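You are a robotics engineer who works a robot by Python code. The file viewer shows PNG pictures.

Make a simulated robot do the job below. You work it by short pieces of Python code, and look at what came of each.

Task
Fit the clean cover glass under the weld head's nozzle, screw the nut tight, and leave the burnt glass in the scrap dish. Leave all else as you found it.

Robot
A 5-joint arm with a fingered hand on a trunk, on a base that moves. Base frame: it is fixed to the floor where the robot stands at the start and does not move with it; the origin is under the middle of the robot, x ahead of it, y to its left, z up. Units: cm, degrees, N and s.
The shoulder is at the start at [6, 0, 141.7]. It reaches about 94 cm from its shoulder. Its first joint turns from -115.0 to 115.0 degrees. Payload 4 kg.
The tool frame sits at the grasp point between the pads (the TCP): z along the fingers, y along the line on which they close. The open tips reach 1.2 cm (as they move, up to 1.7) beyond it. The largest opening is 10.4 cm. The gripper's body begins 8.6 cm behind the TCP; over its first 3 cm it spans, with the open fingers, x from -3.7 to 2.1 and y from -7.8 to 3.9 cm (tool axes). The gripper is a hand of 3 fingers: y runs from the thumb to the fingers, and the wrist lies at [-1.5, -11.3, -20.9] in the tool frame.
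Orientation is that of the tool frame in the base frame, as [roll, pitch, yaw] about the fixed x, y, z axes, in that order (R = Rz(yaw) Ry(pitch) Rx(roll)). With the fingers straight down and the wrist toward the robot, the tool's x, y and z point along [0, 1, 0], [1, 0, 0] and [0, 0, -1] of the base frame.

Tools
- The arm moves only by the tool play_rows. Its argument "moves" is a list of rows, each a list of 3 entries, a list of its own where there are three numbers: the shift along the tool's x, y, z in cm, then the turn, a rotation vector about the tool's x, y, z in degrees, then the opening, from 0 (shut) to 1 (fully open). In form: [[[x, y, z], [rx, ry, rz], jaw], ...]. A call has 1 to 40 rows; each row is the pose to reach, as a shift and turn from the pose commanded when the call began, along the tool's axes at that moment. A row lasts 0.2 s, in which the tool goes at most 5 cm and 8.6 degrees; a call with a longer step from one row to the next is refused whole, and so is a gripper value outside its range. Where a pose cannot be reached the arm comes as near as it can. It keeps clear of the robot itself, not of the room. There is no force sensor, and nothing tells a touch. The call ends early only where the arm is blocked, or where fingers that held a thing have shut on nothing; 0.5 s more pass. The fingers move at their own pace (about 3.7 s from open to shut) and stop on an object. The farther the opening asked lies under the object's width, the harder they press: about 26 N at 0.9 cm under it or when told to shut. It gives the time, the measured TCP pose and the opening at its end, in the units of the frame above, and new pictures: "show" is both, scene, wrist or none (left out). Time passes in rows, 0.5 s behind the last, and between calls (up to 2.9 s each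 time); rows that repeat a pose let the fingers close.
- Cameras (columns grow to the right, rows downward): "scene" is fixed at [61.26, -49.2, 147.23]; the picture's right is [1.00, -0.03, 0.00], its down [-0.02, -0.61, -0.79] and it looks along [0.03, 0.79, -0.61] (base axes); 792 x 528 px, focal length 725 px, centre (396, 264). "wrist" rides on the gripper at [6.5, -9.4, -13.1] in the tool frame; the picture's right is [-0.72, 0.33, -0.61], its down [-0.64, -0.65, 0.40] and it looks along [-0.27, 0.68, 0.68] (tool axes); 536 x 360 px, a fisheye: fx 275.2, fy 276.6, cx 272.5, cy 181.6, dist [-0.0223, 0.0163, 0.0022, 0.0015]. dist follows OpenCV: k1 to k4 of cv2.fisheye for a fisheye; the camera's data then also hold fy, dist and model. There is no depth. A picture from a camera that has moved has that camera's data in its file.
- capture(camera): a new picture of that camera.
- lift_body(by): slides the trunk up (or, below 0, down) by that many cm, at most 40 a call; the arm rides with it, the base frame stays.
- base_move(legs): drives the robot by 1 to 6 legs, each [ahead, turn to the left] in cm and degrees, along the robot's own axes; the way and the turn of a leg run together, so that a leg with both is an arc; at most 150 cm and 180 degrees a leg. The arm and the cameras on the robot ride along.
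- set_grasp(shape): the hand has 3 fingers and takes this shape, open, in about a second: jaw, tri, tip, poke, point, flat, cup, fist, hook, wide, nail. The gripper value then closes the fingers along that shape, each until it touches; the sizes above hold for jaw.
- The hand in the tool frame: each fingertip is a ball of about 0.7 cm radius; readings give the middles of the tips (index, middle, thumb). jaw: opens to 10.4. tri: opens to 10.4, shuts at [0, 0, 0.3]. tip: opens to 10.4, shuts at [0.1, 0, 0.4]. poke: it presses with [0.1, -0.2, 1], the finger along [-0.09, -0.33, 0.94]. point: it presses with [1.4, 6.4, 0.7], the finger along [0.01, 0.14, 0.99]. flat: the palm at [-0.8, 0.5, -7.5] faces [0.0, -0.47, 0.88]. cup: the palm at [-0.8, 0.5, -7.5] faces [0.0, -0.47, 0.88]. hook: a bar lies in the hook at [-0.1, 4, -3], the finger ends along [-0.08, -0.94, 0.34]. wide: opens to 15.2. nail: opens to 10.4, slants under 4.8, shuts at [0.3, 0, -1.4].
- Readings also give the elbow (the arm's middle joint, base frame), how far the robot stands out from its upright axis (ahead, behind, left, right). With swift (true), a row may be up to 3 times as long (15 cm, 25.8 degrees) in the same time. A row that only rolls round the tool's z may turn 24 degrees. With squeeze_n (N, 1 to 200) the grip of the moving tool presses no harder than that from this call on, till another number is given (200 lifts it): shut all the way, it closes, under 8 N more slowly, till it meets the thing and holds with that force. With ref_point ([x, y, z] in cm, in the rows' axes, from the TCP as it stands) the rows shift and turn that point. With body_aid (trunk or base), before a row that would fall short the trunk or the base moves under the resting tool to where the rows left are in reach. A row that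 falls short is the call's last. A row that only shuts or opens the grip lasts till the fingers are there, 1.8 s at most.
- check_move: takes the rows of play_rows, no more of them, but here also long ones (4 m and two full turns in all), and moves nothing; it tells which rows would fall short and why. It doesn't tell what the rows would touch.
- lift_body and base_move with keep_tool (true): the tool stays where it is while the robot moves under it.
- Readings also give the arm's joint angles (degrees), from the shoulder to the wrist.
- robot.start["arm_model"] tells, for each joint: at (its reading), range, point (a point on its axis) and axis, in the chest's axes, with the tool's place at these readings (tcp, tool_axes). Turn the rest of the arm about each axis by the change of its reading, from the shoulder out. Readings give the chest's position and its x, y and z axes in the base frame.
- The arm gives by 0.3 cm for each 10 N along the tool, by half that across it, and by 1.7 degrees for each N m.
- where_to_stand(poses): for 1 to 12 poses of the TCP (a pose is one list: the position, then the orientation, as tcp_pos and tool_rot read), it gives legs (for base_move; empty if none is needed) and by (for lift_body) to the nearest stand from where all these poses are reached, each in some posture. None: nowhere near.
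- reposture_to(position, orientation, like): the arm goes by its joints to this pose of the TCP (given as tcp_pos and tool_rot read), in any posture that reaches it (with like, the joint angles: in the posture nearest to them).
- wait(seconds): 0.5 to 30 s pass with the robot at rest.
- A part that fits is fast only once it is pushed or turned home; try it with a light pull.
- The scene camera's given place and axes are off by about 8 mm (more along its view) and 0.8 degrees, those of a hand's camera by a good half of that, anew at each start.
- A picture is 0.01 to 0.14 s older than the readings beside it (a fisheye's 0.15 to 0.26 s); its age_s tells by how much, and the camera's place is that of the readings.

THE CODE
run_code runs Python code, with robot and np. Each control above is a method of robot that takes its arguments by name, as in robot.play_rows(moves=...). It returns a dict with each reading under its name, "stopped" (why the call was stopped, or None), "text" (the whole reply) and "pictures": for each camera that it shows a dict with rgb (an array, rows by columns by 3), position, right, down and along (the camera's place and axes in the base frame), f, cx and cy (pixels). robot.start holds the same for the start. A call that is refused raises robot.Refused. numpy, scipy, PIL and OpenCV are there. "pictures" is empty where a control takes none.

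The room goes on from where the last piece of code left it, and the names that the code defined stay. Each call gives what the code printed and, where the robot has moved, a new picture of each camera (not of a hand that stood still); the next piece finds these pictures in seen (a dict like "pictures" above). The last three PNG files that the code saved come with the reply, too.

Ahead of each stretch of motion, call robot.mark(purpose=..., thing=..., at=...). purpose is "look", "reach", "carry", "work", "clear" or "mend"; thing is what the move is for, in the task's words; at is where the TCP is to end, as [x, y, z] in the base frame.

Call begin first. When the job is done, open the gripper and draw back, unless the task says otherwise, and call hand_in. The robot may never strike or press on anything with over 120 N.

Request:
begin()

```text
The code runs in /workdir/runs/start0.
t: 0.0
tcp_pos: [30.93, -13.72, 95.51]
tool_rot: [151.8, -2.8, 56.5]
gripper_width: 10.34
shape: jaw
fingertips: [[0.6, 5.79, 0.26], [-1.12, 5.93, 0.42], [-0.06, -5.9, 0.21]]
joint angles: [32.2, 96.4, 0.0, 133.5, 0.0, -115.2, 3.1]
elbow: [34.25, -17.92, 134.21]
trunk travel left (down, up): [-93.0, 6.0]
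robot x, y, heading: [-0.02, 0.03, 0.1]
stands out: [42.6, 28.6, 32.6, 32.6]
chest position: [0.07, 0.05, 141.76]
chest axes: [[1.0, 0.0, 0.0], [0.0, 1.0, 0.0], [0.0, 0.0, 1.0]]
at 0 s; pictures: scene, wrist
```

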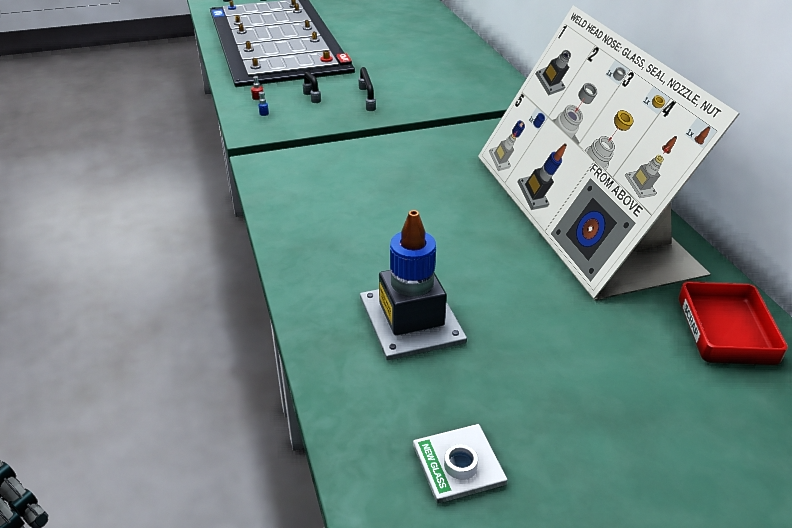

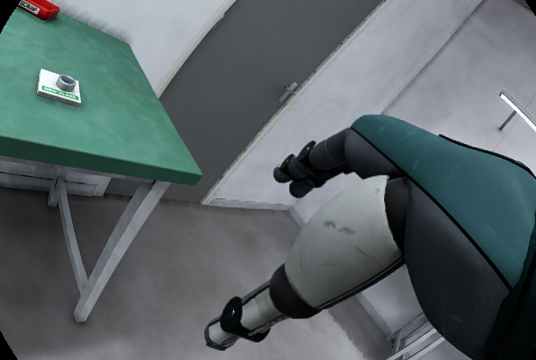

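```python
from PIL import Image
import cv2, json
print({k:(v if k not in('pictures',) else None) for k,v in robot.start.items()})
P=robot.start['pictures']
for k,p in P.items(): print(k,{a:b for a,b in p.items() if a!='rgb'})
def crop(rgb,box,s,name):
    im=Image.fromarray(np.asarray(rgb).astype(np.uint8)).crop(box)
    im=im.resize((int(im.width*s),int(im.height*s)),Image.LANCZOS); im.save(name)
crop(P['scene']['rgb'],(470,0,750,310),4,'card.png')
crop(P['scene']['rgb'],(340,190,490,370),6,'head.png')
crop(P['scene']['rgb'],(400,410,520,510),8,'glass.png')
```

```text
{'stopped': None, 'text': 't: 0.0\ntcp_pos: [30.93, -13.72, 95.51]\ntool_rot: [151.8, -2.8, 56.5]\ngripper_width: 10.34\nshape: jaw\nfingertips: [[0.6, 5.79, 0.26], [-1.12, 5.93, 0.42], [-0.06, -5.9, 0.21]]\njoint angles: [32.2, 96.4, 0.0, 133.5, 0.0, -115.2, 3.1]\nelbow: [34.25, -17.92, 134.21]\ntrunk travel left (down, up): [-93.0, 6.0]\nrobot x, y, heading: [-0.02, 0.03, 0.1]\nstands out: [42.6, 28.6, 32.6, 32.6]\nchest position: [0.07, 0.05, 141.76]\nchest axes: [[1.0, 0.0, 0.0], [0.0, 1.0, 0.0], [0.0, 0.0, 1.0]]', 't': 0.0, 'tcp_pos': [30.93, -13.72, 95.51], 'tool_rot': [151.8, -2.8, 56.5], 'gripper_width': 10.34, 'shape': 'jaw', 'fingertips': [[0.6, 5.79, 0.26], [-1.12, 5.93, 0.42], [-0.06, -5.9, 0.21]], 'joint angles': [32.2, 96.4, 0.0, 133.5, 0.0, -115.2, 3.1], 'elbow': [34.25, -17.92, 134.21], 'trunk travel left (down, up)': [-93.0, 6.0], 'robot x, y, heading': [-0.02, 0.03, 0.1], 'stands out': [42.6, 28.6, 32.6, 32.6], 'chest position': [0.07, 0.05, 141.76], 'chest axes': [[1.0, 0.0, 0.0], [0.0, 1.0, 0.0], [0.0, 0.0, 1.0]], 'pictures': None, 'arm_model': {'at': [32.23, 96.41, 0.0, 133.53, 0.0, -115.17, 3.1], 'range': [[-112.0, 112.0], [-18.0, 155.0], [0.0, 0.0], [2.0, 147.0], [0.0, 0.0], [-115.0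, 115.0], [-172.0, 172.0]], 'point': [[6.0, 0.0, -9.99], [6.0, 0.0, 0.01], [14.56, -5.4, -1.13], [34.17, -17.77, -7.5], [28.86, -14.42, -17.66], [13.25, -4.57, -33.18], [18.62, -7.96, -36.11]], 'axis': [[0.0, 0.0, -1.0], [0.5334, 0.8459, 0.0], [0.0, 0.0, 0.0], [0.5334, 0.8459, 0.0], [0.0, 0.0, 0.0], [0.5334, 0.8459, 0.0], [0.768, -0.4843, -0.4191]], 'slides': [False, False, False, False, False, False, False], 'tcp': [31.01, -13.76, -46.17], 'tool_axes': [[0.5518, 0.8325, 0.0492], [0.7218, -0.5063, 0.4718], [0.4177, -0.2249, -0.8803]]}}
scene {'position': array([ 61.26, -49.2 , 147.23]), 'right': array([ 0.9994, -0.0338,  0.    ]), 'down': array([-0.0206, -0.6091, -0.7928]), 'along': array([ 0.0268,  0.7924, -0.6094]), 'f': 725.3, 'cx': 396.0, 'cy': 264.0, 'age_s': 0.058}
wrist {'position': array([ 22.31,  -0.7 , 103.07]), 'right': array([-0.4159, -0.6263,  0.6594]), 'down': array([-0.6558, -0.2957, -0.6946]), 'along': array([ 0.63  , -0.7214, -0.2878]), 'f': 275.2, 'cx': 272.5, 'cy': 181.6, 'fy': 276.6, 'dist': array([-0.0223,  0.0163,  0.0022,  0.0015]), 'model': 'fisheye', 'age_s': 0.197}
at 0 s; pictures: card.png, head.png, glass.png
```

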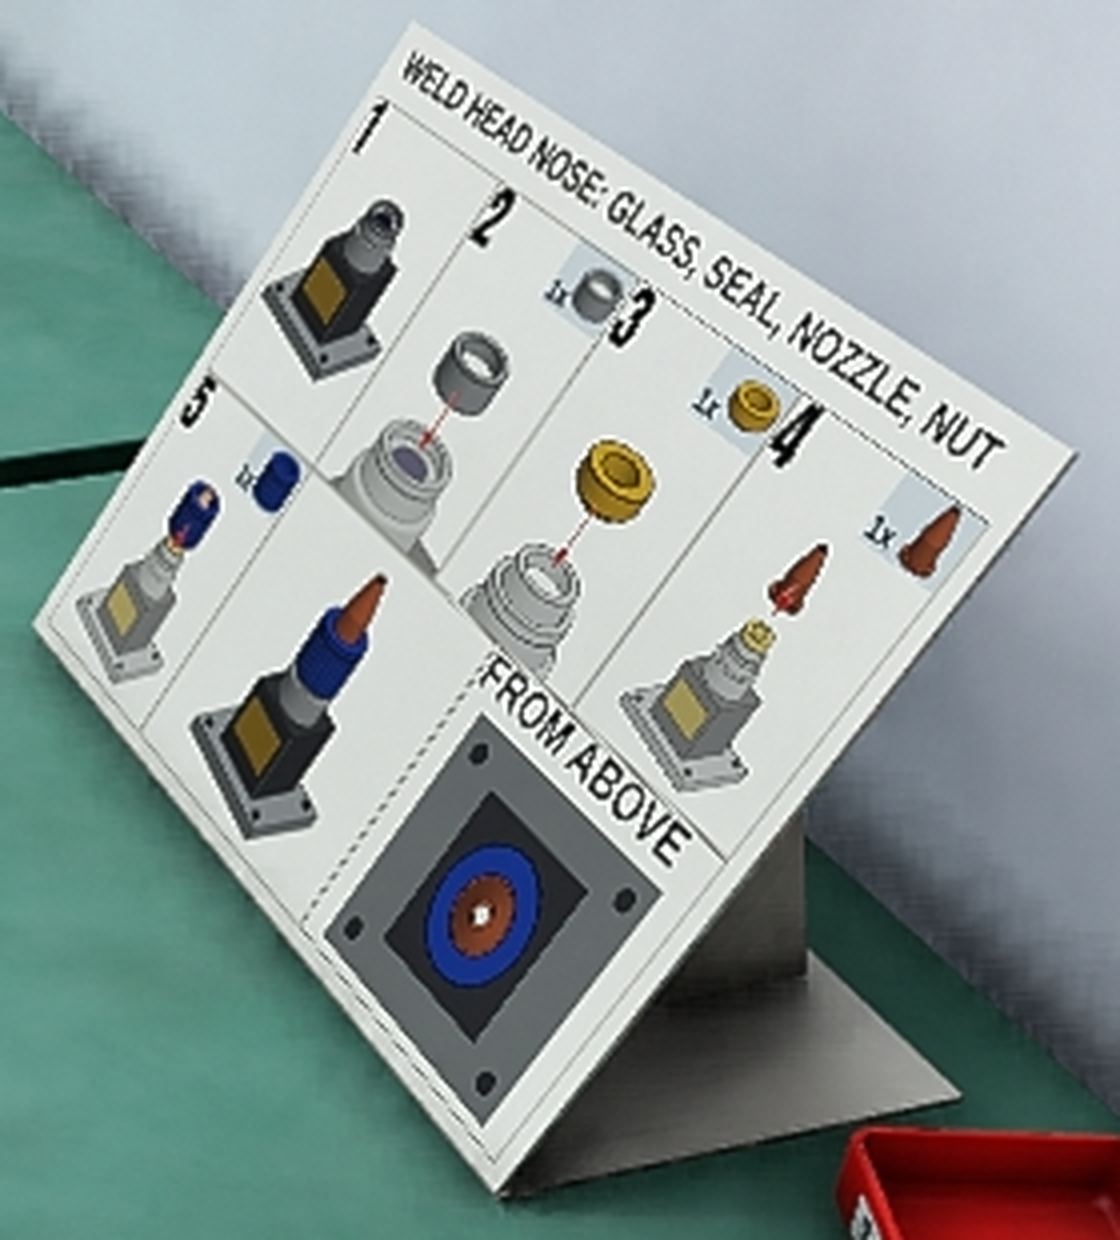

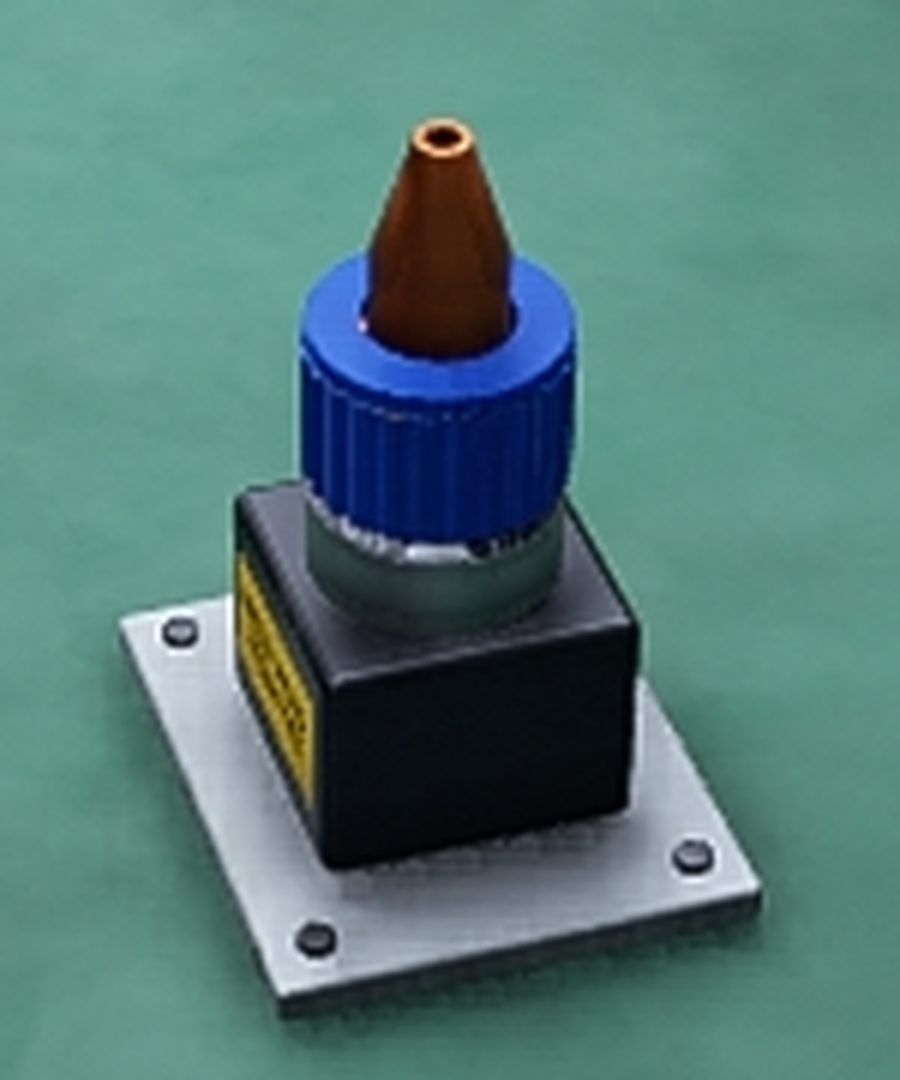

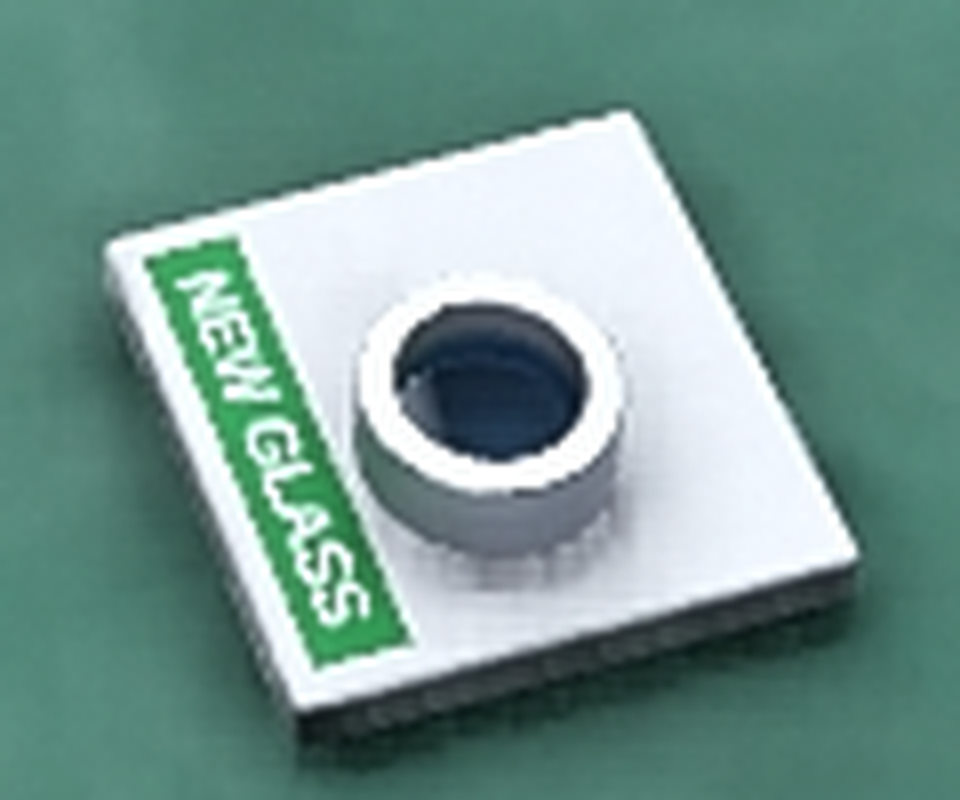

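```python
crop(P['wrist']['rgb'],(0,0,120,120),8,'w.png')
crop(P['scene']['rgb'],(660,260,792,380),7,'dish.png')
crop(P['scene']['rgb'],(0,440,88,528),8,'hand.png')
help(robot)
```

```text
Help on Robot in module __main__ object:

class Robot(builtins.object)
 |  Methods defined here:
 |
 |  __getattr__(self, name)
 |
 |  __init__(self)
 |      Initialize self.  See help(type(self)) for accurate signature.
 |
 |  ----------------------------------------------------------------------
 |  Data descriptors defined here:
 |
 |  __dict__
 |      dictionary for instance variables
 |
 |  __weakref__
 |      list of weak references to the object
 |
 |  ----------------------------------------------------------------------
 |  Data and other attributes defined here:
 |
 |  Refused = <class '__main__.Refused'>
at 0 s; pictures: w.png, dish.png, hand.png
```

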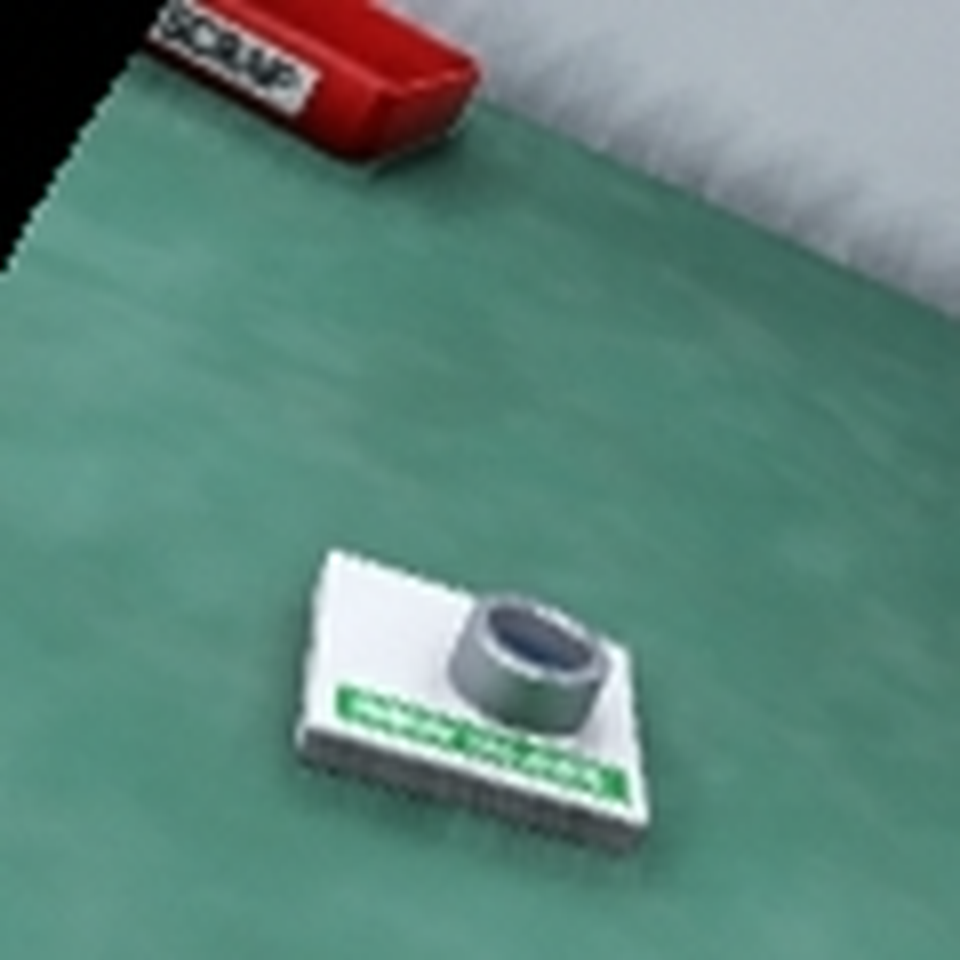

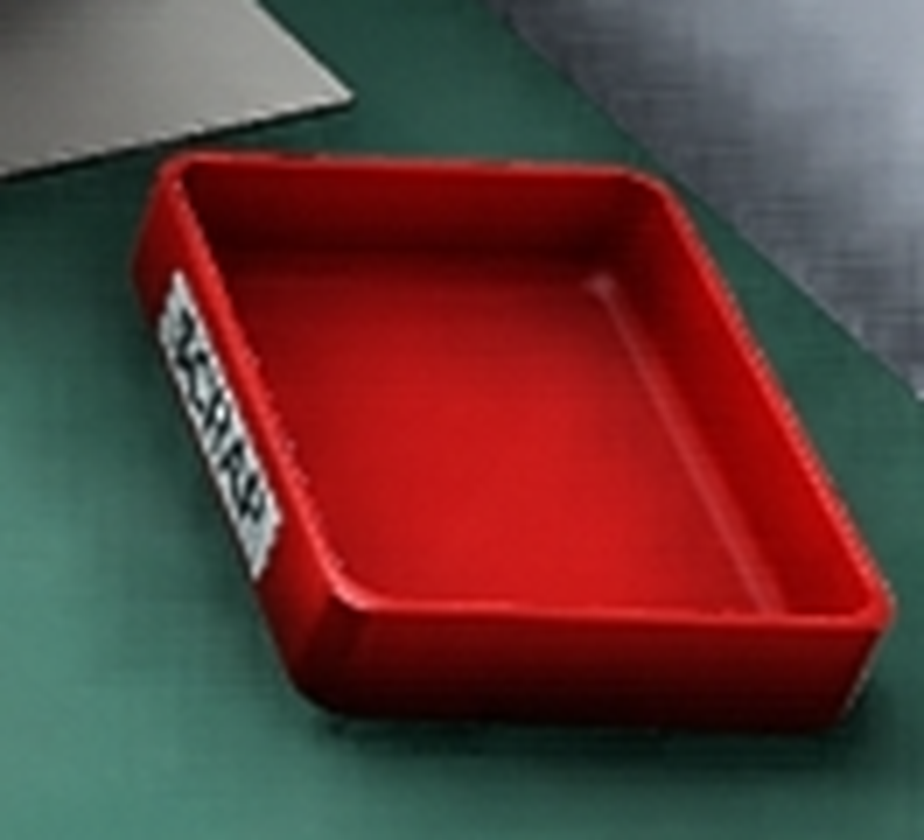

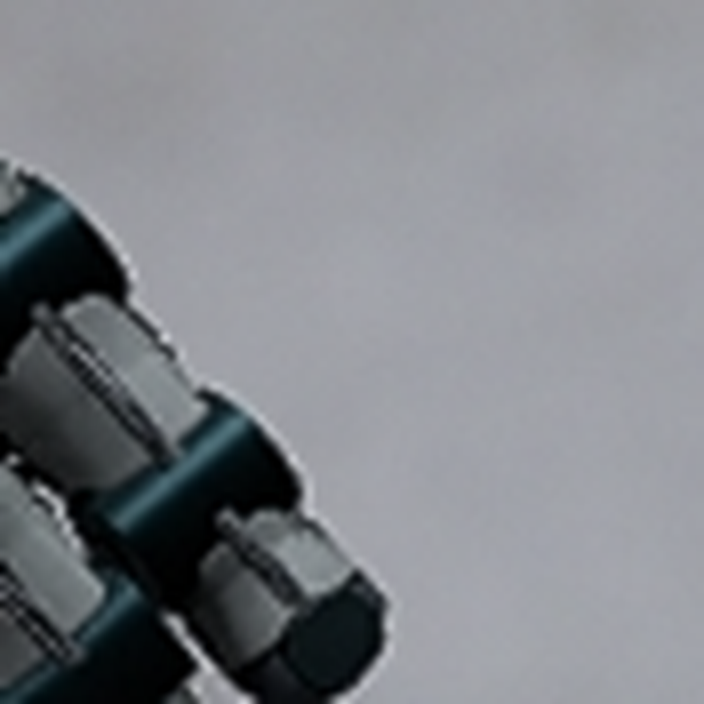

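```python
from scipy.spatial.transform import Rotation as Rot
from scipy.optimize import least_squares
np.set_printoptions(precision=2,suppress=True,linewidth=160)
def camR(p): return np.array([p['right'],p['down'],p['along']],float).T
def ray(p,u,v):
    if 'dist' in p:
        x=(u-p['cx'])/p['f']; y=(v-p['cy'])/p['fy']; td=np.hypot(x,y); k=p['dist']; t=td
        for _ in range(20): t=td/(1+k[0]*t**2+k[1]*t**4+k[2]*t**6+k[3]*t**8)
        d=np.array([np.sin(t)*x/max(td,1e-9),np.sin(t)*y/max(td,1e-9),np.cos(t)])
    else:
        d=np.array([(u-p['cx'])/p['f'],(v-p['cy'])/p['f'],1]); d/=np.linalg.norm(d)
    return np.array(p['position'],float),camR(p)@d
def proj(p,X):
    X=np.atleast_2d(X); c=(X-p['position'])@camR(p)
    if 'dist' in p:
        r=np.hypot(c[:,0],c[:,1]); t=np.arctan2(r,c[:,2]); k=p['dist']; td=t*(1+k[0]*t**2+k[1]*t**4+k[2]*t**6+k[3]*t**8)
        return np.c_[p['cx']+p['f']*td*c[:,0]/r,p['cy']+p['fy']*td*c[:,1]/r]
    return np.c_[p['cx']+p['f']*c[:,0]/c[:,2],p['cy']+p['f']*c[:,1]/c[:,2]]
def tri(rays):
    A=np.zeros((3,3));b=np.zeros(3)
    for o,d in rays:
        M=np.eye(3)-np.outer(d,d);A+=M;b+=M@o
    X=np.linalg.solve(A,b)
    return X,[np.linalg.norm(np.cross(X-o,d)) for o,d in rays]
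def onz(p,u,v,z):
    o,d=ray(p,u,v); return o+d*(z-o[2])/d[2]
S0=P['scene'];W0=P['wrist']
sp=[(400+105/8,410+245/8),(400+630/8,410+110/8),(400+860/8,410+557/8),(400+297/8,410+710/8),(400+490/8,410+380/8)]
wp=[(303/8,724/8),(330/8,550/8),(625/8,645/8),(648/8,824/8),(540/8,637/8)]
for a,b in zip(sp,wp): print(tri([ray(S0,*a),ray(W0,*b)]))
```

```text
(array([65.08,  4.6 , 80.35]), [np.float64(0.14955943969554364), np.float64(0.1496231447715005)])
(array([72.89,  6.63, 80.45]), [np.float64(0.07488141089083228), np.float64(0.07498601438151432)])
(array([75.08, -1.14, 80.48]), [np.float64(0.1543846078589505), np.float64(0.15445979272230462)])
(array([67.23, -3.3 , 80.44]), [np.float64(0.12302288317646218), np.float64(0.1231182375864488)])
(array([70.14,  0.82, 81.92]), [np.float64(0.11948488672339298), np.float64(0.1195662661954463)])
at 0 s; pictures: none, as the robot has not moved
```

```python
zt=79.7
h=lambda x,y:(340+x/6,190+y/6)
pl=[onz(S0,*h(*q),zt+0.8) for q in [(120,620),(280,995),(762,888)]]
print(pl,np.linalg.norm(pl[0]-pl[1]),np.linalg.norm(pl[2]-pl[1]))
C=(pl[0]+pl[2])/2;print(C)
def onaxis(p,u,v,c):
    o,d=ray(p,u,v); t=((np.array(c[:2])-o[:2])@d[:2])/(d[:2]@d[:2]); return o+t*d,t
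for n,q,w in [('tip',(442,137),64),('nut top',(439,322),275),('noz',(440,255),143),('collar base',(434,560),254)]:
    X,t=onaxis(S0,*h(*q),C);print(n,X,w/6/725.3*t)
for n,q in [('nut front top',(439,400)),('rib top',(439,420)),('nut front bottom',(437,545))]:
    print(n,onaxis(S0,*h(*q),C-np.array([0,2.85,0]))[0])
print('edge',[onz(S0,*q,zt) for q in [(230,156),(326,527),(500,121),(670,209),(791,317)]])
d=lambda x,y:(660+x/7,260+y/7)
print('dish',[onz(S0,*d(*q),zt+3) for q in [(160,152),(660,172),(900,622),(345,608)]])
print('card',[onz(S0,*q,zt) for q in [(479,157),(595,299),(710,274)]])
print('wedge',[onz(W0,*q,zt) for q in [(0,138),(202,176),(128,45)]])
```

```text
[array([58.8 , 30.84, 80.5 ]), array([62.33, 18.09, 80.5 ]), array([73.1 , 21.07, 80.5 ])] 13.23353351651715 11.185590671114738
[65.95 25.96 80.5 ]
tip [66.   25.96 97.39] 1.3280989940327184
nut top [66.   25.96 92.66] 5.876824784126966
noz [66.   25.96 94.41] 3.0226321956919473
collar base [65.99 25.96 86.12] 5.660686643572094
nut front top [65.85 23.12 92.72]
rib top [65.86 23.11 92.19]
nut front bottom [65.87 23.11 88.84]
edge [array([33.93, 73.23, 79.7 ]), array([55.45, -5.92, 79.7 ]), array([87.22, 86.08, 79.7 ]), array([111.16,  52.33,  79.7 ]), array([118.9 ,  24.62,  79.7 ])]
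dish [array([104.52,  29.23,  82.7 ]), array([114.35,  28.25,  82.7 ]), array([113.21,  15.39,  82.7 ]), array([103.31,  16.09,  82.7 ])]
card [array([81.04, 71.26, 79.7 ]), array([92.54, 29.39, 79.7 ]), array([111.25,  34.55,  79.7 ])]
wedge [array([51.78,  5.96, 79.7 ]), array([ 61.72, -29.54,  79.7 ]), array([126.24, -11.66,  79.7 ])]
at 0 s; pictures: none, as the robot has not moved
```

```python
AM=robot.start['arm_model']
TA=np.array(AM['tool_axes']).T; TP=np.array(AM['tcp'])
Wt=TA.T@(np.array(AM['point'][5])-TP); At=TA.T@np.array(AM['axis'][6]); print(Wt,At)
def Rm(e): return Rot.from_euler('xyz',e,degrees=True).as_matrix()
def eul(R): return Rot.from_matrix(R).as_euler('xyz',degrees=True)
def Rt(psi,beta=0,phi=0):
    ps,b,f=np.radians([psi,beta,phi]); hh=np.array([np.cos(ps),np.sin(ps),0]); dn=np.array([0,0,-1.])
    y=np.cos(b)*hh+np.sin(b)*dn; z0=np.cos(b)*dn-np.sin(b)*hh; x0=np.cross(y,z0)
    z=np.cos(f)*z0+np.sin(f)*x0
    return np.array([np.cross(y,z),y,z]).T
from scipy.optimize import brentq
SH=np.array([6.,0.])
def cons(p,R,sh=None):
    sh=SH if sh is None else sh
    w=(p+R@Wt)[:2]-sh; a=R@At
    return (w[0]*a[1]-w[1]*a[0])/np.linalg.norm(w)
def psi0(p,beta=0,sh=None):
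    sh=SH if sh is None else sh
    p=np.array(p,float); g=np.degrees(np.arctan2(p[1]-sh[1],p[0]-sh[0]))
    return brentq(lambda s:cons(p,Rt(s,beta),sh),g-30,g+30)
def Rfeas(p,dpsi=0,beta=0,sh=None):
    p=np.array(p,float); s=psi0(p,0,sh)+dpsi
    f=brentq(lambda f:cons(p,Rt(s,beta,f),sh),-60,60)
    return Rt(s,beta,f),f
def fk(q):
    T=np.eye(4); pts=[]
    for i in [0,1,3,5,6]:
        R=Rot.from_rotvec(np.radians(q[i]-AM['at'][i])*np.array(AM['axis'][i])).as_matrix(); c=np.array(AM['point'][i])
        M=np.eye(4);M[:3,:3]=R;M[:3,3]=c-R@c; T=T@M; pts.append(T[:3,:3]@c+T[:3,3])
    return T[:3,:3]@TP+T[:3,3],T[:3,:3]@TA,pts
sh=np.array([31,8.])
for b in (0,10,15,20,25):
    o=[]
    for dps in(-50,-45,-40,-30,30,40,45,50):
        try:o.append(round(Rfeas([66,26,91],dps,b,sh)[1],1))
        except Exception as e:o.append(None)
    print(b,o)
def pose(p,b=0,sh=None): return [*map(float,p),*map(float,eul(Rfeas(p,0,b,sh)[0]))]
for b in (0,-15,-30):
    print(b,robot.where_to_stand(poses=[pose([108,22,82],b,sh)])['text'])
    print(b,robot.where_to_stand(poses=[pose([108,22,82],b,sh),pose([66,26,91],0,sh),pose([70,1,81.5],0,sh)])['text'])
```

```text
[ -1.51 -11.34 -20.92] [-0.   0.6  0.8]
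0 [52.8, 42.2, 34.4, 23.0, -22.3, -32.6, -39.2, -47.5]
10 [40.1, 32.0, 26.1, 17.4, -16.9, -24.8, -29.8, -36.2]
15 [32.7, 26.3, 21.5, 14.4, -14.0, -20.4, -24.6, -29.7]
20 [24.9, 20.3, 16.7, 11.2, -10.9, -15.9, -19.1, -23.0]
25 [17.2, 14.2, 11.7, 8.0, -7.7, -11.3, -13.4, -16.1]
0 legs: [[0.0, 11.3], [38.24, 0.0], [0.0, 3.7]]
by: -30.0
0 legs: None
by: None
-15 legs: [[0.0, 11.3], [38.24, 0.0], [0.0, 3.7]]
by: -20.0
-15 legs: None
by: None
-30 legs: [[0.0, 14.0], [30.92, 0.0], [0.0, 1.0]]
by: -30.0
-30 legs: None
by: None
at 0 s; pictures: scene, wrist
```

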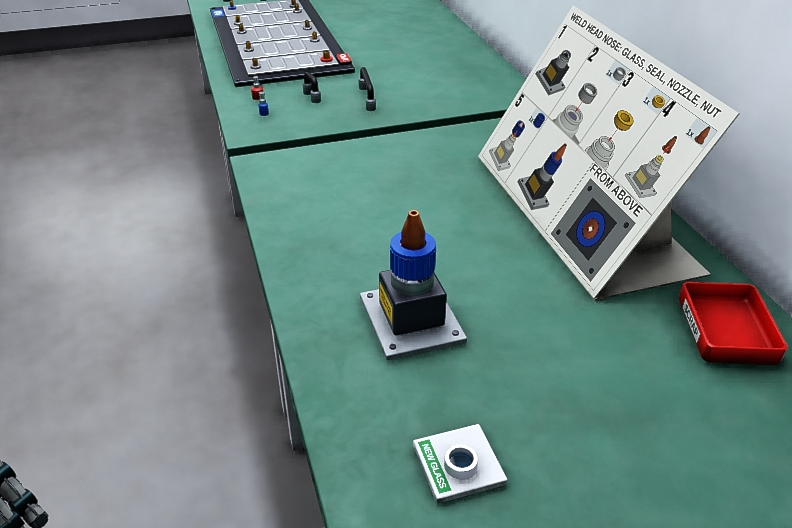

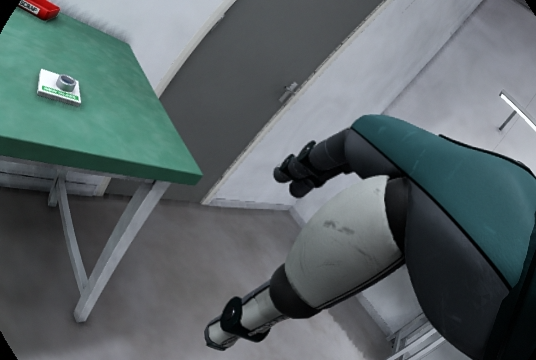

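```python
def ik(p,R,base,head,cz,q0=(0,60,90,-60,0)):
    Rz=Rot.from_euler('z',head,degrees=True).as_matrix()
    pc=Rz.T@(np.array(p,float)-np.array([base[0],base[1],cz])); Rc=Rz.T@R
    def f(x):
        a,b,_=fk([x[0],x[1],0,x[2],0,x[3],x[4]]); return np.r_[a-pc,20*Rot.from_matrix(Rc.T@b).as_rotvec()]
    r=least_squares(f,q0,bounds=([-112,-18,2,-115,-172],[112,155,147,115,172]))
    x=r.x; pts=fk([x[0],x[1],0,x[2],0,x[3],x[4]])[2]
    return x,round(np.linalg.norm(r.fun),2),round(pts[2][2]+cz,1)
base=np.array([28,5.]);hd=20;sh=base+6*np.array([np.cos(np.radians(hd)),np.sin(np.radians(hd))]);print(sh)
for cz in (141.7,132,125,118):
    print(cz)
    for p,dp,b in [([108,22,82],0,0),([108,22,82],0,-15),([108,22,82],0,-30),([66,26,91],0,0),([66,26,103],0,0),([66,26,91],45,15),([66,26,91],-45,15),([70,1,81.5],0,0)]:
        print('  ',p,dp,b,ik(p,Rfeas(p,dp,b,sh)[0],base,hd,cz))
p0=np.array(robot.start['tcp_pos']);R0=Rm(robot.start['tool_rot'])
def row(p,R,g,p0,R0): return [list(map(float,R0.T@(np.array(p)-p0))),list(map(float,Rot.from_matrix(R0.T@R).as_rotvec(degrees=True))),float(g)]
for p,b in [([81,0,99],0),([81,0,99],-15),([81,0,92],-15),([44,0,108],0),([44,0,120],0)]:
    print(p,b,robot.check_move(moves=[row(p,Rfeas(p,0,b)[0],1,p0,R0)])['text'])
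```

```text
[33.64  7.05]
141.7
   [108, 22, 82] 0 0 (array([  9.82, 116.39,  12.31,   8.47,   0.22]), np.float64(4.82), np.float64(123.3))
   [108, 22, 82] 0 -15 (array([  9.81, 119.75,  12.31,  -5.71,  -0.  ]), np.float64(3.19), np.float64(121.6))
   [108, 22, 82] 0 -30 (array([  9.8 , 123.67,  12.31, -21.7 ,  -0.17]), np.float64(3.1), np.float64(119.8))
   [66, 26, 91] 0 0 (array([ -8.04,  75.22, 123.17, -55.4 ,  -0.01]), np.float64(0.0), np.float64(146.7))
   [66, 26, 103] 0 0 (array([ -8.04,  52.41, 138.51, -47.92,  -0.01]), np.float64(0.0), np.float64(159.4))
   [66, 26, 91] 45 15 (array([-13.09,  72.71, 121.7 , -45.26, -50.96]), np.float64(0.0), np.float64(148.2))
   [66, 26, 91] -45 15 (array([ -4.64,  76.26, 123.11, -51.32,  53.4 ]), np.float64(0.0), np.float64(146.1))
   [70, 1, 81.5] 0 0 (array([ 31.79,  91.48, 108.06, -56.55,  -0.01]), np.float64(0.0), np.float64(137.1))
132
   [108, 22, 82] 0 0 (array([  9.78, 108.33,  12.31,  21.09,   0.05]), np.float64(0.77), np.float64(117.8))
   [108, 22, 82] 0 -15 (array([  9.77,  98.77,  39.25, -10.03,  -0.01]), np.float64(0.0), np.float64(123.1))
   [108, 22, 82] 0 -30 (array([  9.77, 101.3 ,  44.53, -32.84,  -0.01]), np.float64(0.0), np.float64(121.7))
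   [66, 26, 91] 0 0 (array([ -8.04,  57.09, 136.01, -50.11,  -0.01]), np.float64(0.0), np.float64(147.3))
   [66, 26, 103] 0 0 (array([ -8.04,  31.03, 146.23, -34.27,  -0.01]), np.float64(0.0), np.float64(159.2))
   [66, 26, 91] 45 15 (array([-13.09,  54.69, 133.81, -39.35, -50.96]), np.float64(0.0), np.float64(148.6))
   [66, 26, 91] -45 15 (array([ -4.64,  58.19, 136.2 , -46.34,  53.4 ]), np.float64(0.0), np.float64(146.7))
   [70, 1, 81.5] 0 0 (array([ 31.79,  75.12, 124.3 , -56.44,  -0.01]), np.float64(0.0), np.float64(137.1))
125
   [108, 22, 82] 0 0 (array([ 9.77, 89.93, 37.13, 15.93, -0.01]), np.float64(0.0), np.float64(121.3))
   [108, 22, 82] 0 -15 (array([  9.77,  84.78,  55.98, -12.76,  -0.01]), np.float64(0.0), np.float64(124.4))
   [108, 22, 82] 0 -30 (array([  9.77,  87.23,  61.76, -35.99,  -0.01]), np.float64(0.0), np.float64(122.9))
   [66, 26, 91] 0 0 (array([ -8.04,  42.34, 142.87, -42.22,  -0.01]), np.float64(0.0), np.float64(147.6))
   [66, 26, 103] 0 0 (array([ -8.06,  15.27, 147.  , -18.18,  -0.06]), np.float64(0.54), np.float64(156.8))
   [66, 26, 91] 45 15 (array([-13.09,  40.38, 140.04, -31.27, -50.96]), np.float64(0.0), np.float64(148.4))
   [66, 26, 91] -45 15 (array([ -4.64,  43.4 , 143.29, -38.64,  53.4 ]), np.float64(0.0), np.float64(147.1))
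   [70, 1, 81.5] 0 0 (array([ 31.79,  62.21, 133.95, -53.17,  -0.01]), np.float64(0.0), np.float64(137.5))
118
   [108, 22, 82] 0 0 (array([ 9.77, 78.06, 49.11, 15.82, -0.01]), np.float64(0.0), np.float64(121.4))
   [108, 22, 82] 0 -15 (array([  9.77,  73.84,  65.76, -11.61,  -0.01]), np.float64(0.0), np.float64(123.9))
   [108, 22, 82] 0 -30 (array([  9.77,  75.79,  72.67, -35.47,  -0.01]), np.float64(0.0), np.float64(122.7))
   [66, 26, 91] 0 0 (array([ -8.05,  26.43, 147.  , -30.3 ,  -0.01]), np.float64(0.07), np.float64(146.7))
   [66, 26, 103] 0 0 (array([ -8.05,   0.59, 147.  ,  -4.41,  -0.02]), np.float64(0.09), np.float64(151.9))
   [66, 26, 91] 45 15 (array([-13.09,  25.4 , 143.7 , -19.95, -50.96]), np.float64(0.0), np.float64(147.1))
   [66, 26, 91] -45 15 (array([ -4.65,  27.35, 147.  , -25.63,  53.31]), np.float64(0.36), np.float64(146.4))
   [70, 1, 81.5] 0 0 (array([ 31.79,  47.85, 141.68, -46.53,  -0.01]), np.float64(0.0), np.float64(138.0))
[81, 0, 99] 0 would fall short: row 1 (row 1: the arm can't take that pose from this posture; short by 51.0 cm and 42.0 degrees; another posture of the arm reaches the last pose; with body_aid the robot looks for a place from which the rows are in reach)
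fingertips at the last pose, as now bent (base frame): [[86.9, 0.4, 98.8], [87.0, -1.3, 98.7], [75.2, 0.0, 98.9]]
[81, 0, 99] -15 would fall short: row 1 (row 1: joint 4 at its end (1 is at the shoulder); short by 51.0 cm and 34.0 degrees; another posture of the arm reaches the last pose; with body_aid the robot looks for a place from which the rows are in reach)
fingertips at the last pose, as now bent (base frame): [[86.8, 0.4, 100.3], [86.9, -1.3, 100.2], [75.4, 0.0, 97.3]]
[81, 0, 92] -15 would fall short: row 1 (row 1: joint 4 at its end (1 is at the shoulder); short by 51.0 cm and 34.0 degrees; another posture of the arm reaches the last pose; with body_aid the robot looks for a place from which the rows are in reach)
fingertips at the last pose, as now bent (base frame): [[86.8, 0.4, 93.3], [86.9, -1.3, 93.2], [75.4, 0.0, 90.3]]
[44, 0, 108] 0 would fall short: row 1 (row 1: the arm can't take that pose from this posture; short by 20.6 cm and 38.0 degrees; another posture of the arm reaches the last pose; with body_aid the robot looks for a place from which the rows are in reach)
fingertips at the last pose, as now bent (base frame): [[49.9, 0.3, 107.8], [49.9, -1.4, 107.7], [38.2, 0.2, 107.9]]
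[44, 0, 120] 0 would fall short: row 1 (row 1: the arm can't take that pose from this posture; short by 28.9 cm and 39.0 degrees; the last pose is in reach with the trunk moved by -5.0 cm; with body_aid the robot looks for a place from which the rows are in reach)
fingertips at the last pose, as now bent (base frame): [[49.9, 0.3, 119.8], [49.9, -1.4, 119.7], [38.2, 0.2, 119.9]]
at 0 s; pictures: scene, wrist
```

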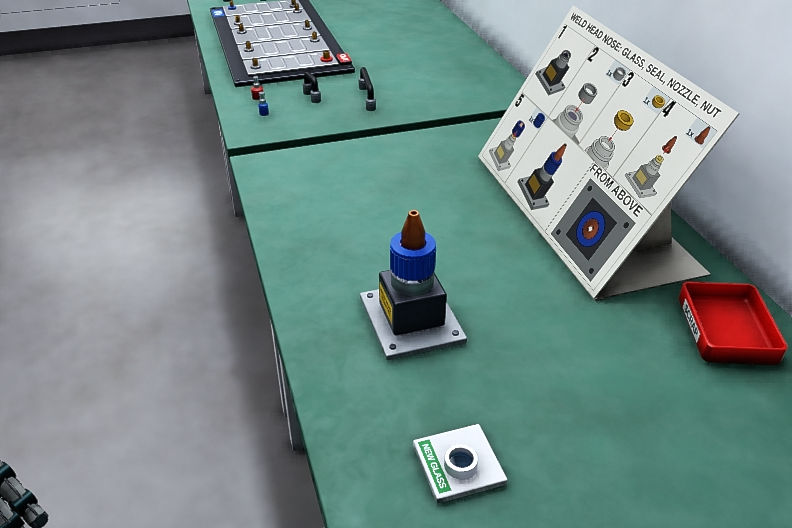

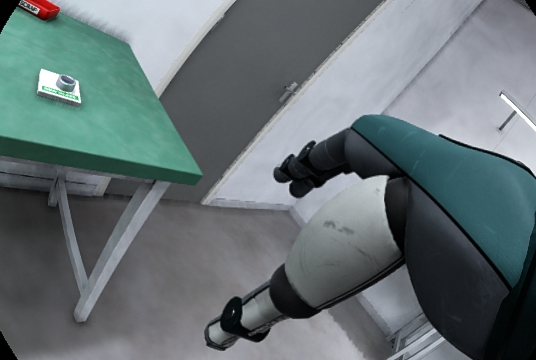

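```python
print('legs',onz(W0,81,320,0),onz(W0,53,206,0),onz(S0,298,450,0))
crop(W0['rgb'],(0,120,240,360),4,'w.png')
from scipy.interpolate import PchipInterpolator
class St: pass
st=St(); st.p=np.array(robot.start['tcp_pos']); st.R=Rm(robot.start['tool_rot']); st.g=1.0; st.r=robot.start
def upd_sh(r):
    global SH
    c=np.array(r['chest position']); hd=np.radians(r['robot x, y, heading'][2]); SH=c[:2]+6*np.array([np.cos(hd),np.sin(hd)])
upd_sh(robot.start)
def params(p,R):
    y=R[:,1]; b=np.degrees(np.arcsin(-y[2])); s=np.degrees(np.arctan2(y[1],y[0]))
    return np.r_[p,s-psi0(p),b]
def plan(wps,v=3.5,w=7.0,ease=True):
    # wps: [x,y,z,dpsi,beta,g]; smooth path through them
    K=np.array([np.r_[params(st.p,st.R),st.g]]+[np.array(q,float) for q in wps])
    dK=np.diff(K,axis=0); L=np.maximum.reduce([np.linalg.norm(dK[:,:3],axis=1)/v,np.hypot(1.25*dK[:,3],dK[:,4])/w,np.full(len(dK),0.5)])
    s=np.r_[0,np.cumsum(L)]; f=PchipInterpolator(s,K)
    n=int(np.ceil(s[-1]*(1.35 if ease else 1)))
    while True:
        u=np.arange(1,n+1)/n
        if ease: u=0.4*u+0.6*(3*u**2-2*u**3)
        Q=f(u*s[-1]); out=[(q[:3],Rfeas(q[:3],q[3],q[4])[0],float(np.clip(q[5],0,1))) for q in Q]
        pp,RR=st.p,st.R; ok=True
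        for p,R,g in out:
            if np.linalg.norm(p-pp)>4.9 or np.degrees(Rot.from_matrix(RR.T@R).magnitude())>8.4: ok=False
            pp,RR=p,R
        if ok: return out
        n+=1
def rows_of(ps): return [row(p,R,g,st.p,st.R) for p,R,g in ps]
def tips(r):
    return np.array(r['tcp_pos'])+np.array(r['fingertips'])@Rm(r['tool_rot']).T
def rep(r):
    R=Rm(r['tool_rot'])
    print('t',r['t'],'stop',r['stopped'],'tcp',r['tcp_pos'],'err',np.array(r['tcp_pos'])-st.p,'rerr',Rot.from_matrix(R@st.R.T).as_rotvec(degrees=True),'w',r['gripper_width'])
    print('  tips',r['fingertips'],'q',r['joint angles'],'chest',r['chest position'])
LOG=[]
def play(ps,**kw):
    r=robot.play_rows(moves=rows_of(ps),**kw)
    st.p,st.R,st.g=np.array(ps[-1][0]),ps[-1][1],ps[-1][2]; st.r=r; LOG.append(r); rep(r)
    if r['stopped']: print(r['text'])
    return r
def go(wps,v=3.5,w=7.0,ease=True,**kw): return play(plan(wps,v,w,ease),**kw)
def sync(r):
    st.p=np.array(r['tcp_pos']); st.R=Rm(r['tool_rot']); st.r=r; upd_sh(r)
ps=plan([[38,2,104,0,0,1]]);print(len(ps),robot.check_move(moves=rows_of(ps))['text'])
```

```text
legs [ 65.24 -25.19   0.  ] [118.9 -10.9   0. ] [40.7  66.88  0.  ]
8 would fall short: row 5, 6, 7, 8 (row 5: joint 3 at its end (1 is at the shoulder); short by 1.1 cm and 2.0 degrees; the last pose is in reach with the trunk moved by 5.0 cm; with body_aid the robot looks for a place from which the rows are in reach)
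fingertips at the last pose, as now bent (base frame): [[43.9, 2.6, 103.8], [44.0, 0.9, 103.7], [32.2, 1.9, 103.9]]
at 0 s; pictures: scene, wrist, w.png
```

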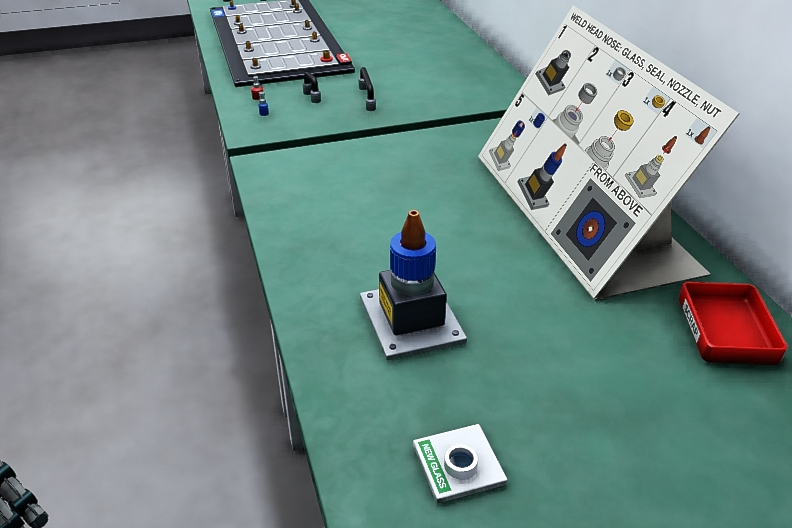

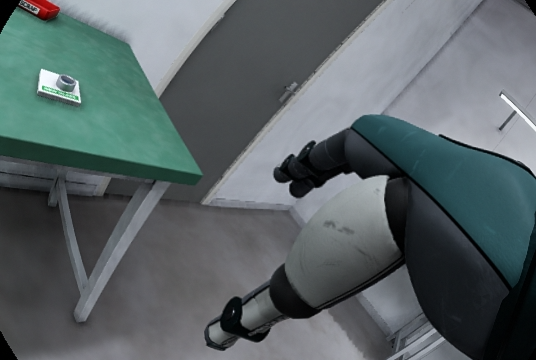

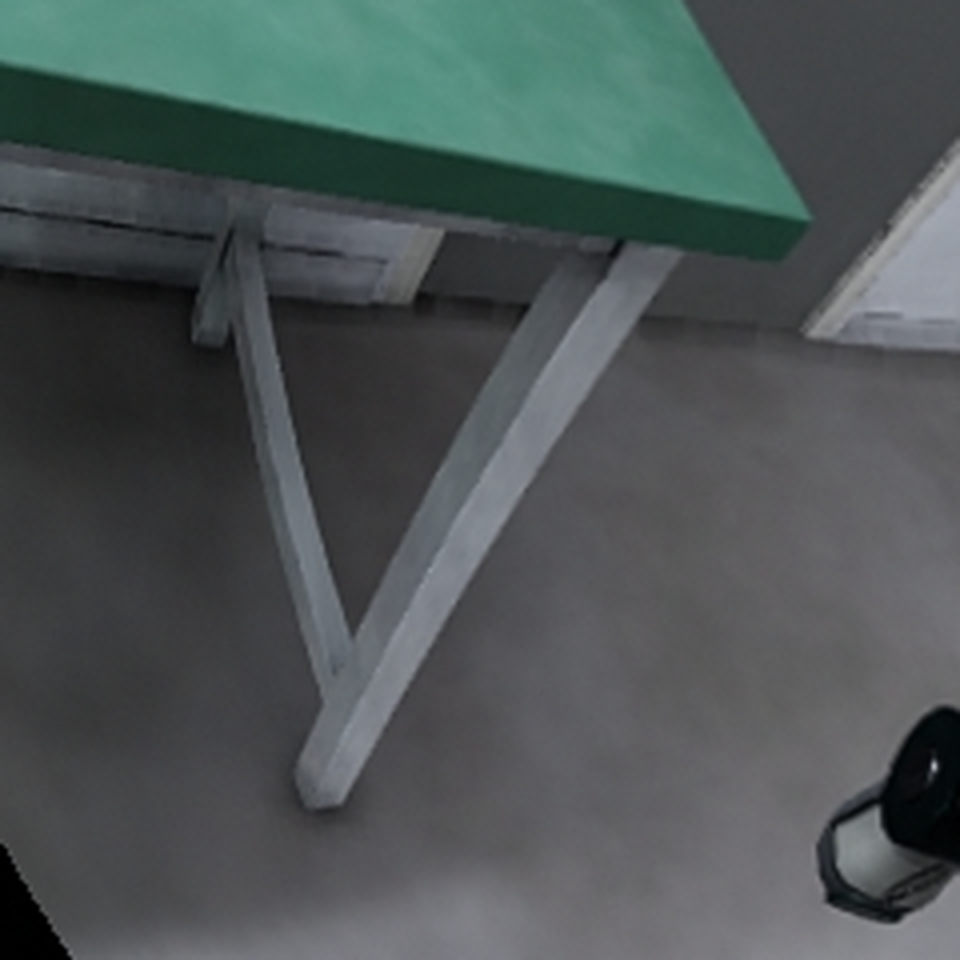

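```python
ps=plan([[41.5,0,102.5,0,0,1]]);c=robot.check_move(moves=rows_of(ps))['text'];print(len(ps),c)
if 'fall short' not in c or 'no row' in c:
    robot.mark(purpose='reach',thing='nut',at=[65.5,18.9,102.5])
    r=play(ps)
    r=robot.base_move(legs=[[27,20]]);print(r['text']);sync(r)
```

```text
8 every row is in reach
fingertips at the last pose, as now bent (base frame): [[47.4, 0.3, 102.3], [47.4, -1.4, 102.2], [35.7, 0.2, 102.4]]
t 2.0 stop None tcp [41.54, -0.11, 102.69] err [ 0.04 -0.11  0.19] rerr [0.   0.   0.14] w 10.38
  tips [[0.6, 5.79, 0.26], [-1.12, 5.93, 0.42], [-0.06, -5.9, 0.21]] q [2.5, 53.7, 0.0, 140.9, 0.0, -51.6, 0.0] chest [0.07, 0.09, 141.75]
t: 4.0
tcp_pos: [65.16, 18.86, 102.54]
tool_rot: [179.8, 0.0, 107.7]
gripper_width: 10.38
shape: jaw
fingertips: [[0.6, 5.79, 0.26], [-1.12, 5.93, 0.42], [-0.06, -5.9, 0.21]]
joint angles: [2.5, 53.8, 0.0, 140.9, 0.0, -51.8, 0.0]
elbow: [60.28, 15.52, 158.99]
trunk travel left (down, up): [-93.0, 6.0]
robot x, y, heading: [26.11, 4.37, 19.9]
stands out: [49.1, 28.6, 32.6, 32.6]
chest position: [26.14, 4.48, 141.71]
chest axes: [[0.9391, 0.3435, 0.0008], [-0.3435, 0.9391, 0.0003], [-0.0007, -0.0005, 1.0]]
at 4 s; pictures: scene, wrist
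```

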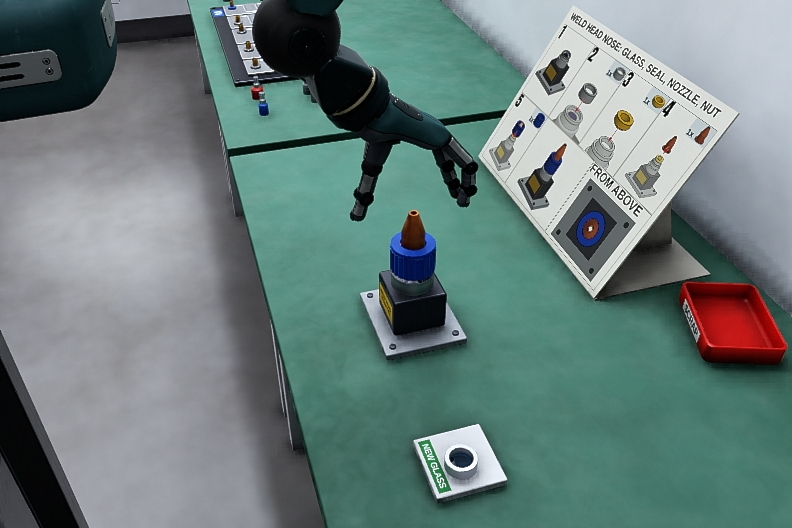

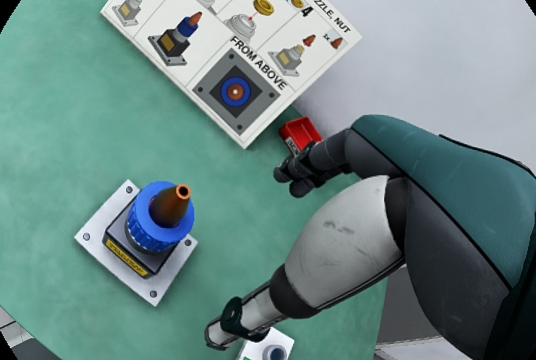

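```python
def cap(cam,n=4):
    ps=[robot.capture(camera=cam)['pictures'][cam] for _ in range(n)]
    p=dict(ps[-1]); p['rgb']=np.mean([q['rgb'].astype(float) for q in ps],axis=0); return p
r_=robot.capture(camera='wrist');print(r_['text'])
S1=cap('scene');W1=cap('wrist');R1=st.r
print({a:np.round(b,4).tolist() if a!='model' else b for a,b in W1.items() if a!='rgb'})
crop(S1['rgb'],(320,80,500,240),6,'s.png')
crop(W1['rgb'],(60,165,210,315),7,'w.png')
crop(W1['rgb'],(190,100,340,360),4,'w2.png')
print((proj(S1,tips(R1))-[320,80])*6,(proj(W1,tips(R1))-[190,100])*4)
```

```text
taken
{'position': [54.17, 22.14, 115.8], 'right': [0.5271, -0.5882, 0.6134], 'down': [-0.428, -0.8073, -0.4063], 'along': [0.7341, -0.0485, -0.6773], 'f': 275.2, 'cx': 272.5, 'cy': 181.6, 'fy': 276.6, 'dist': [-0.0223, 0.0163, 0.0022, 0.0015], 'model': 'fisheye', 'age_s': 0.2}
[[813.38 715.51]
 [855.96 767.48]
 [241.2  848.76]] [[375.77 287.94]
 [433.91 343.33]
 [150.02 874.  ]]
at 4 s; pictures: s.png, w.png, w2.png
```

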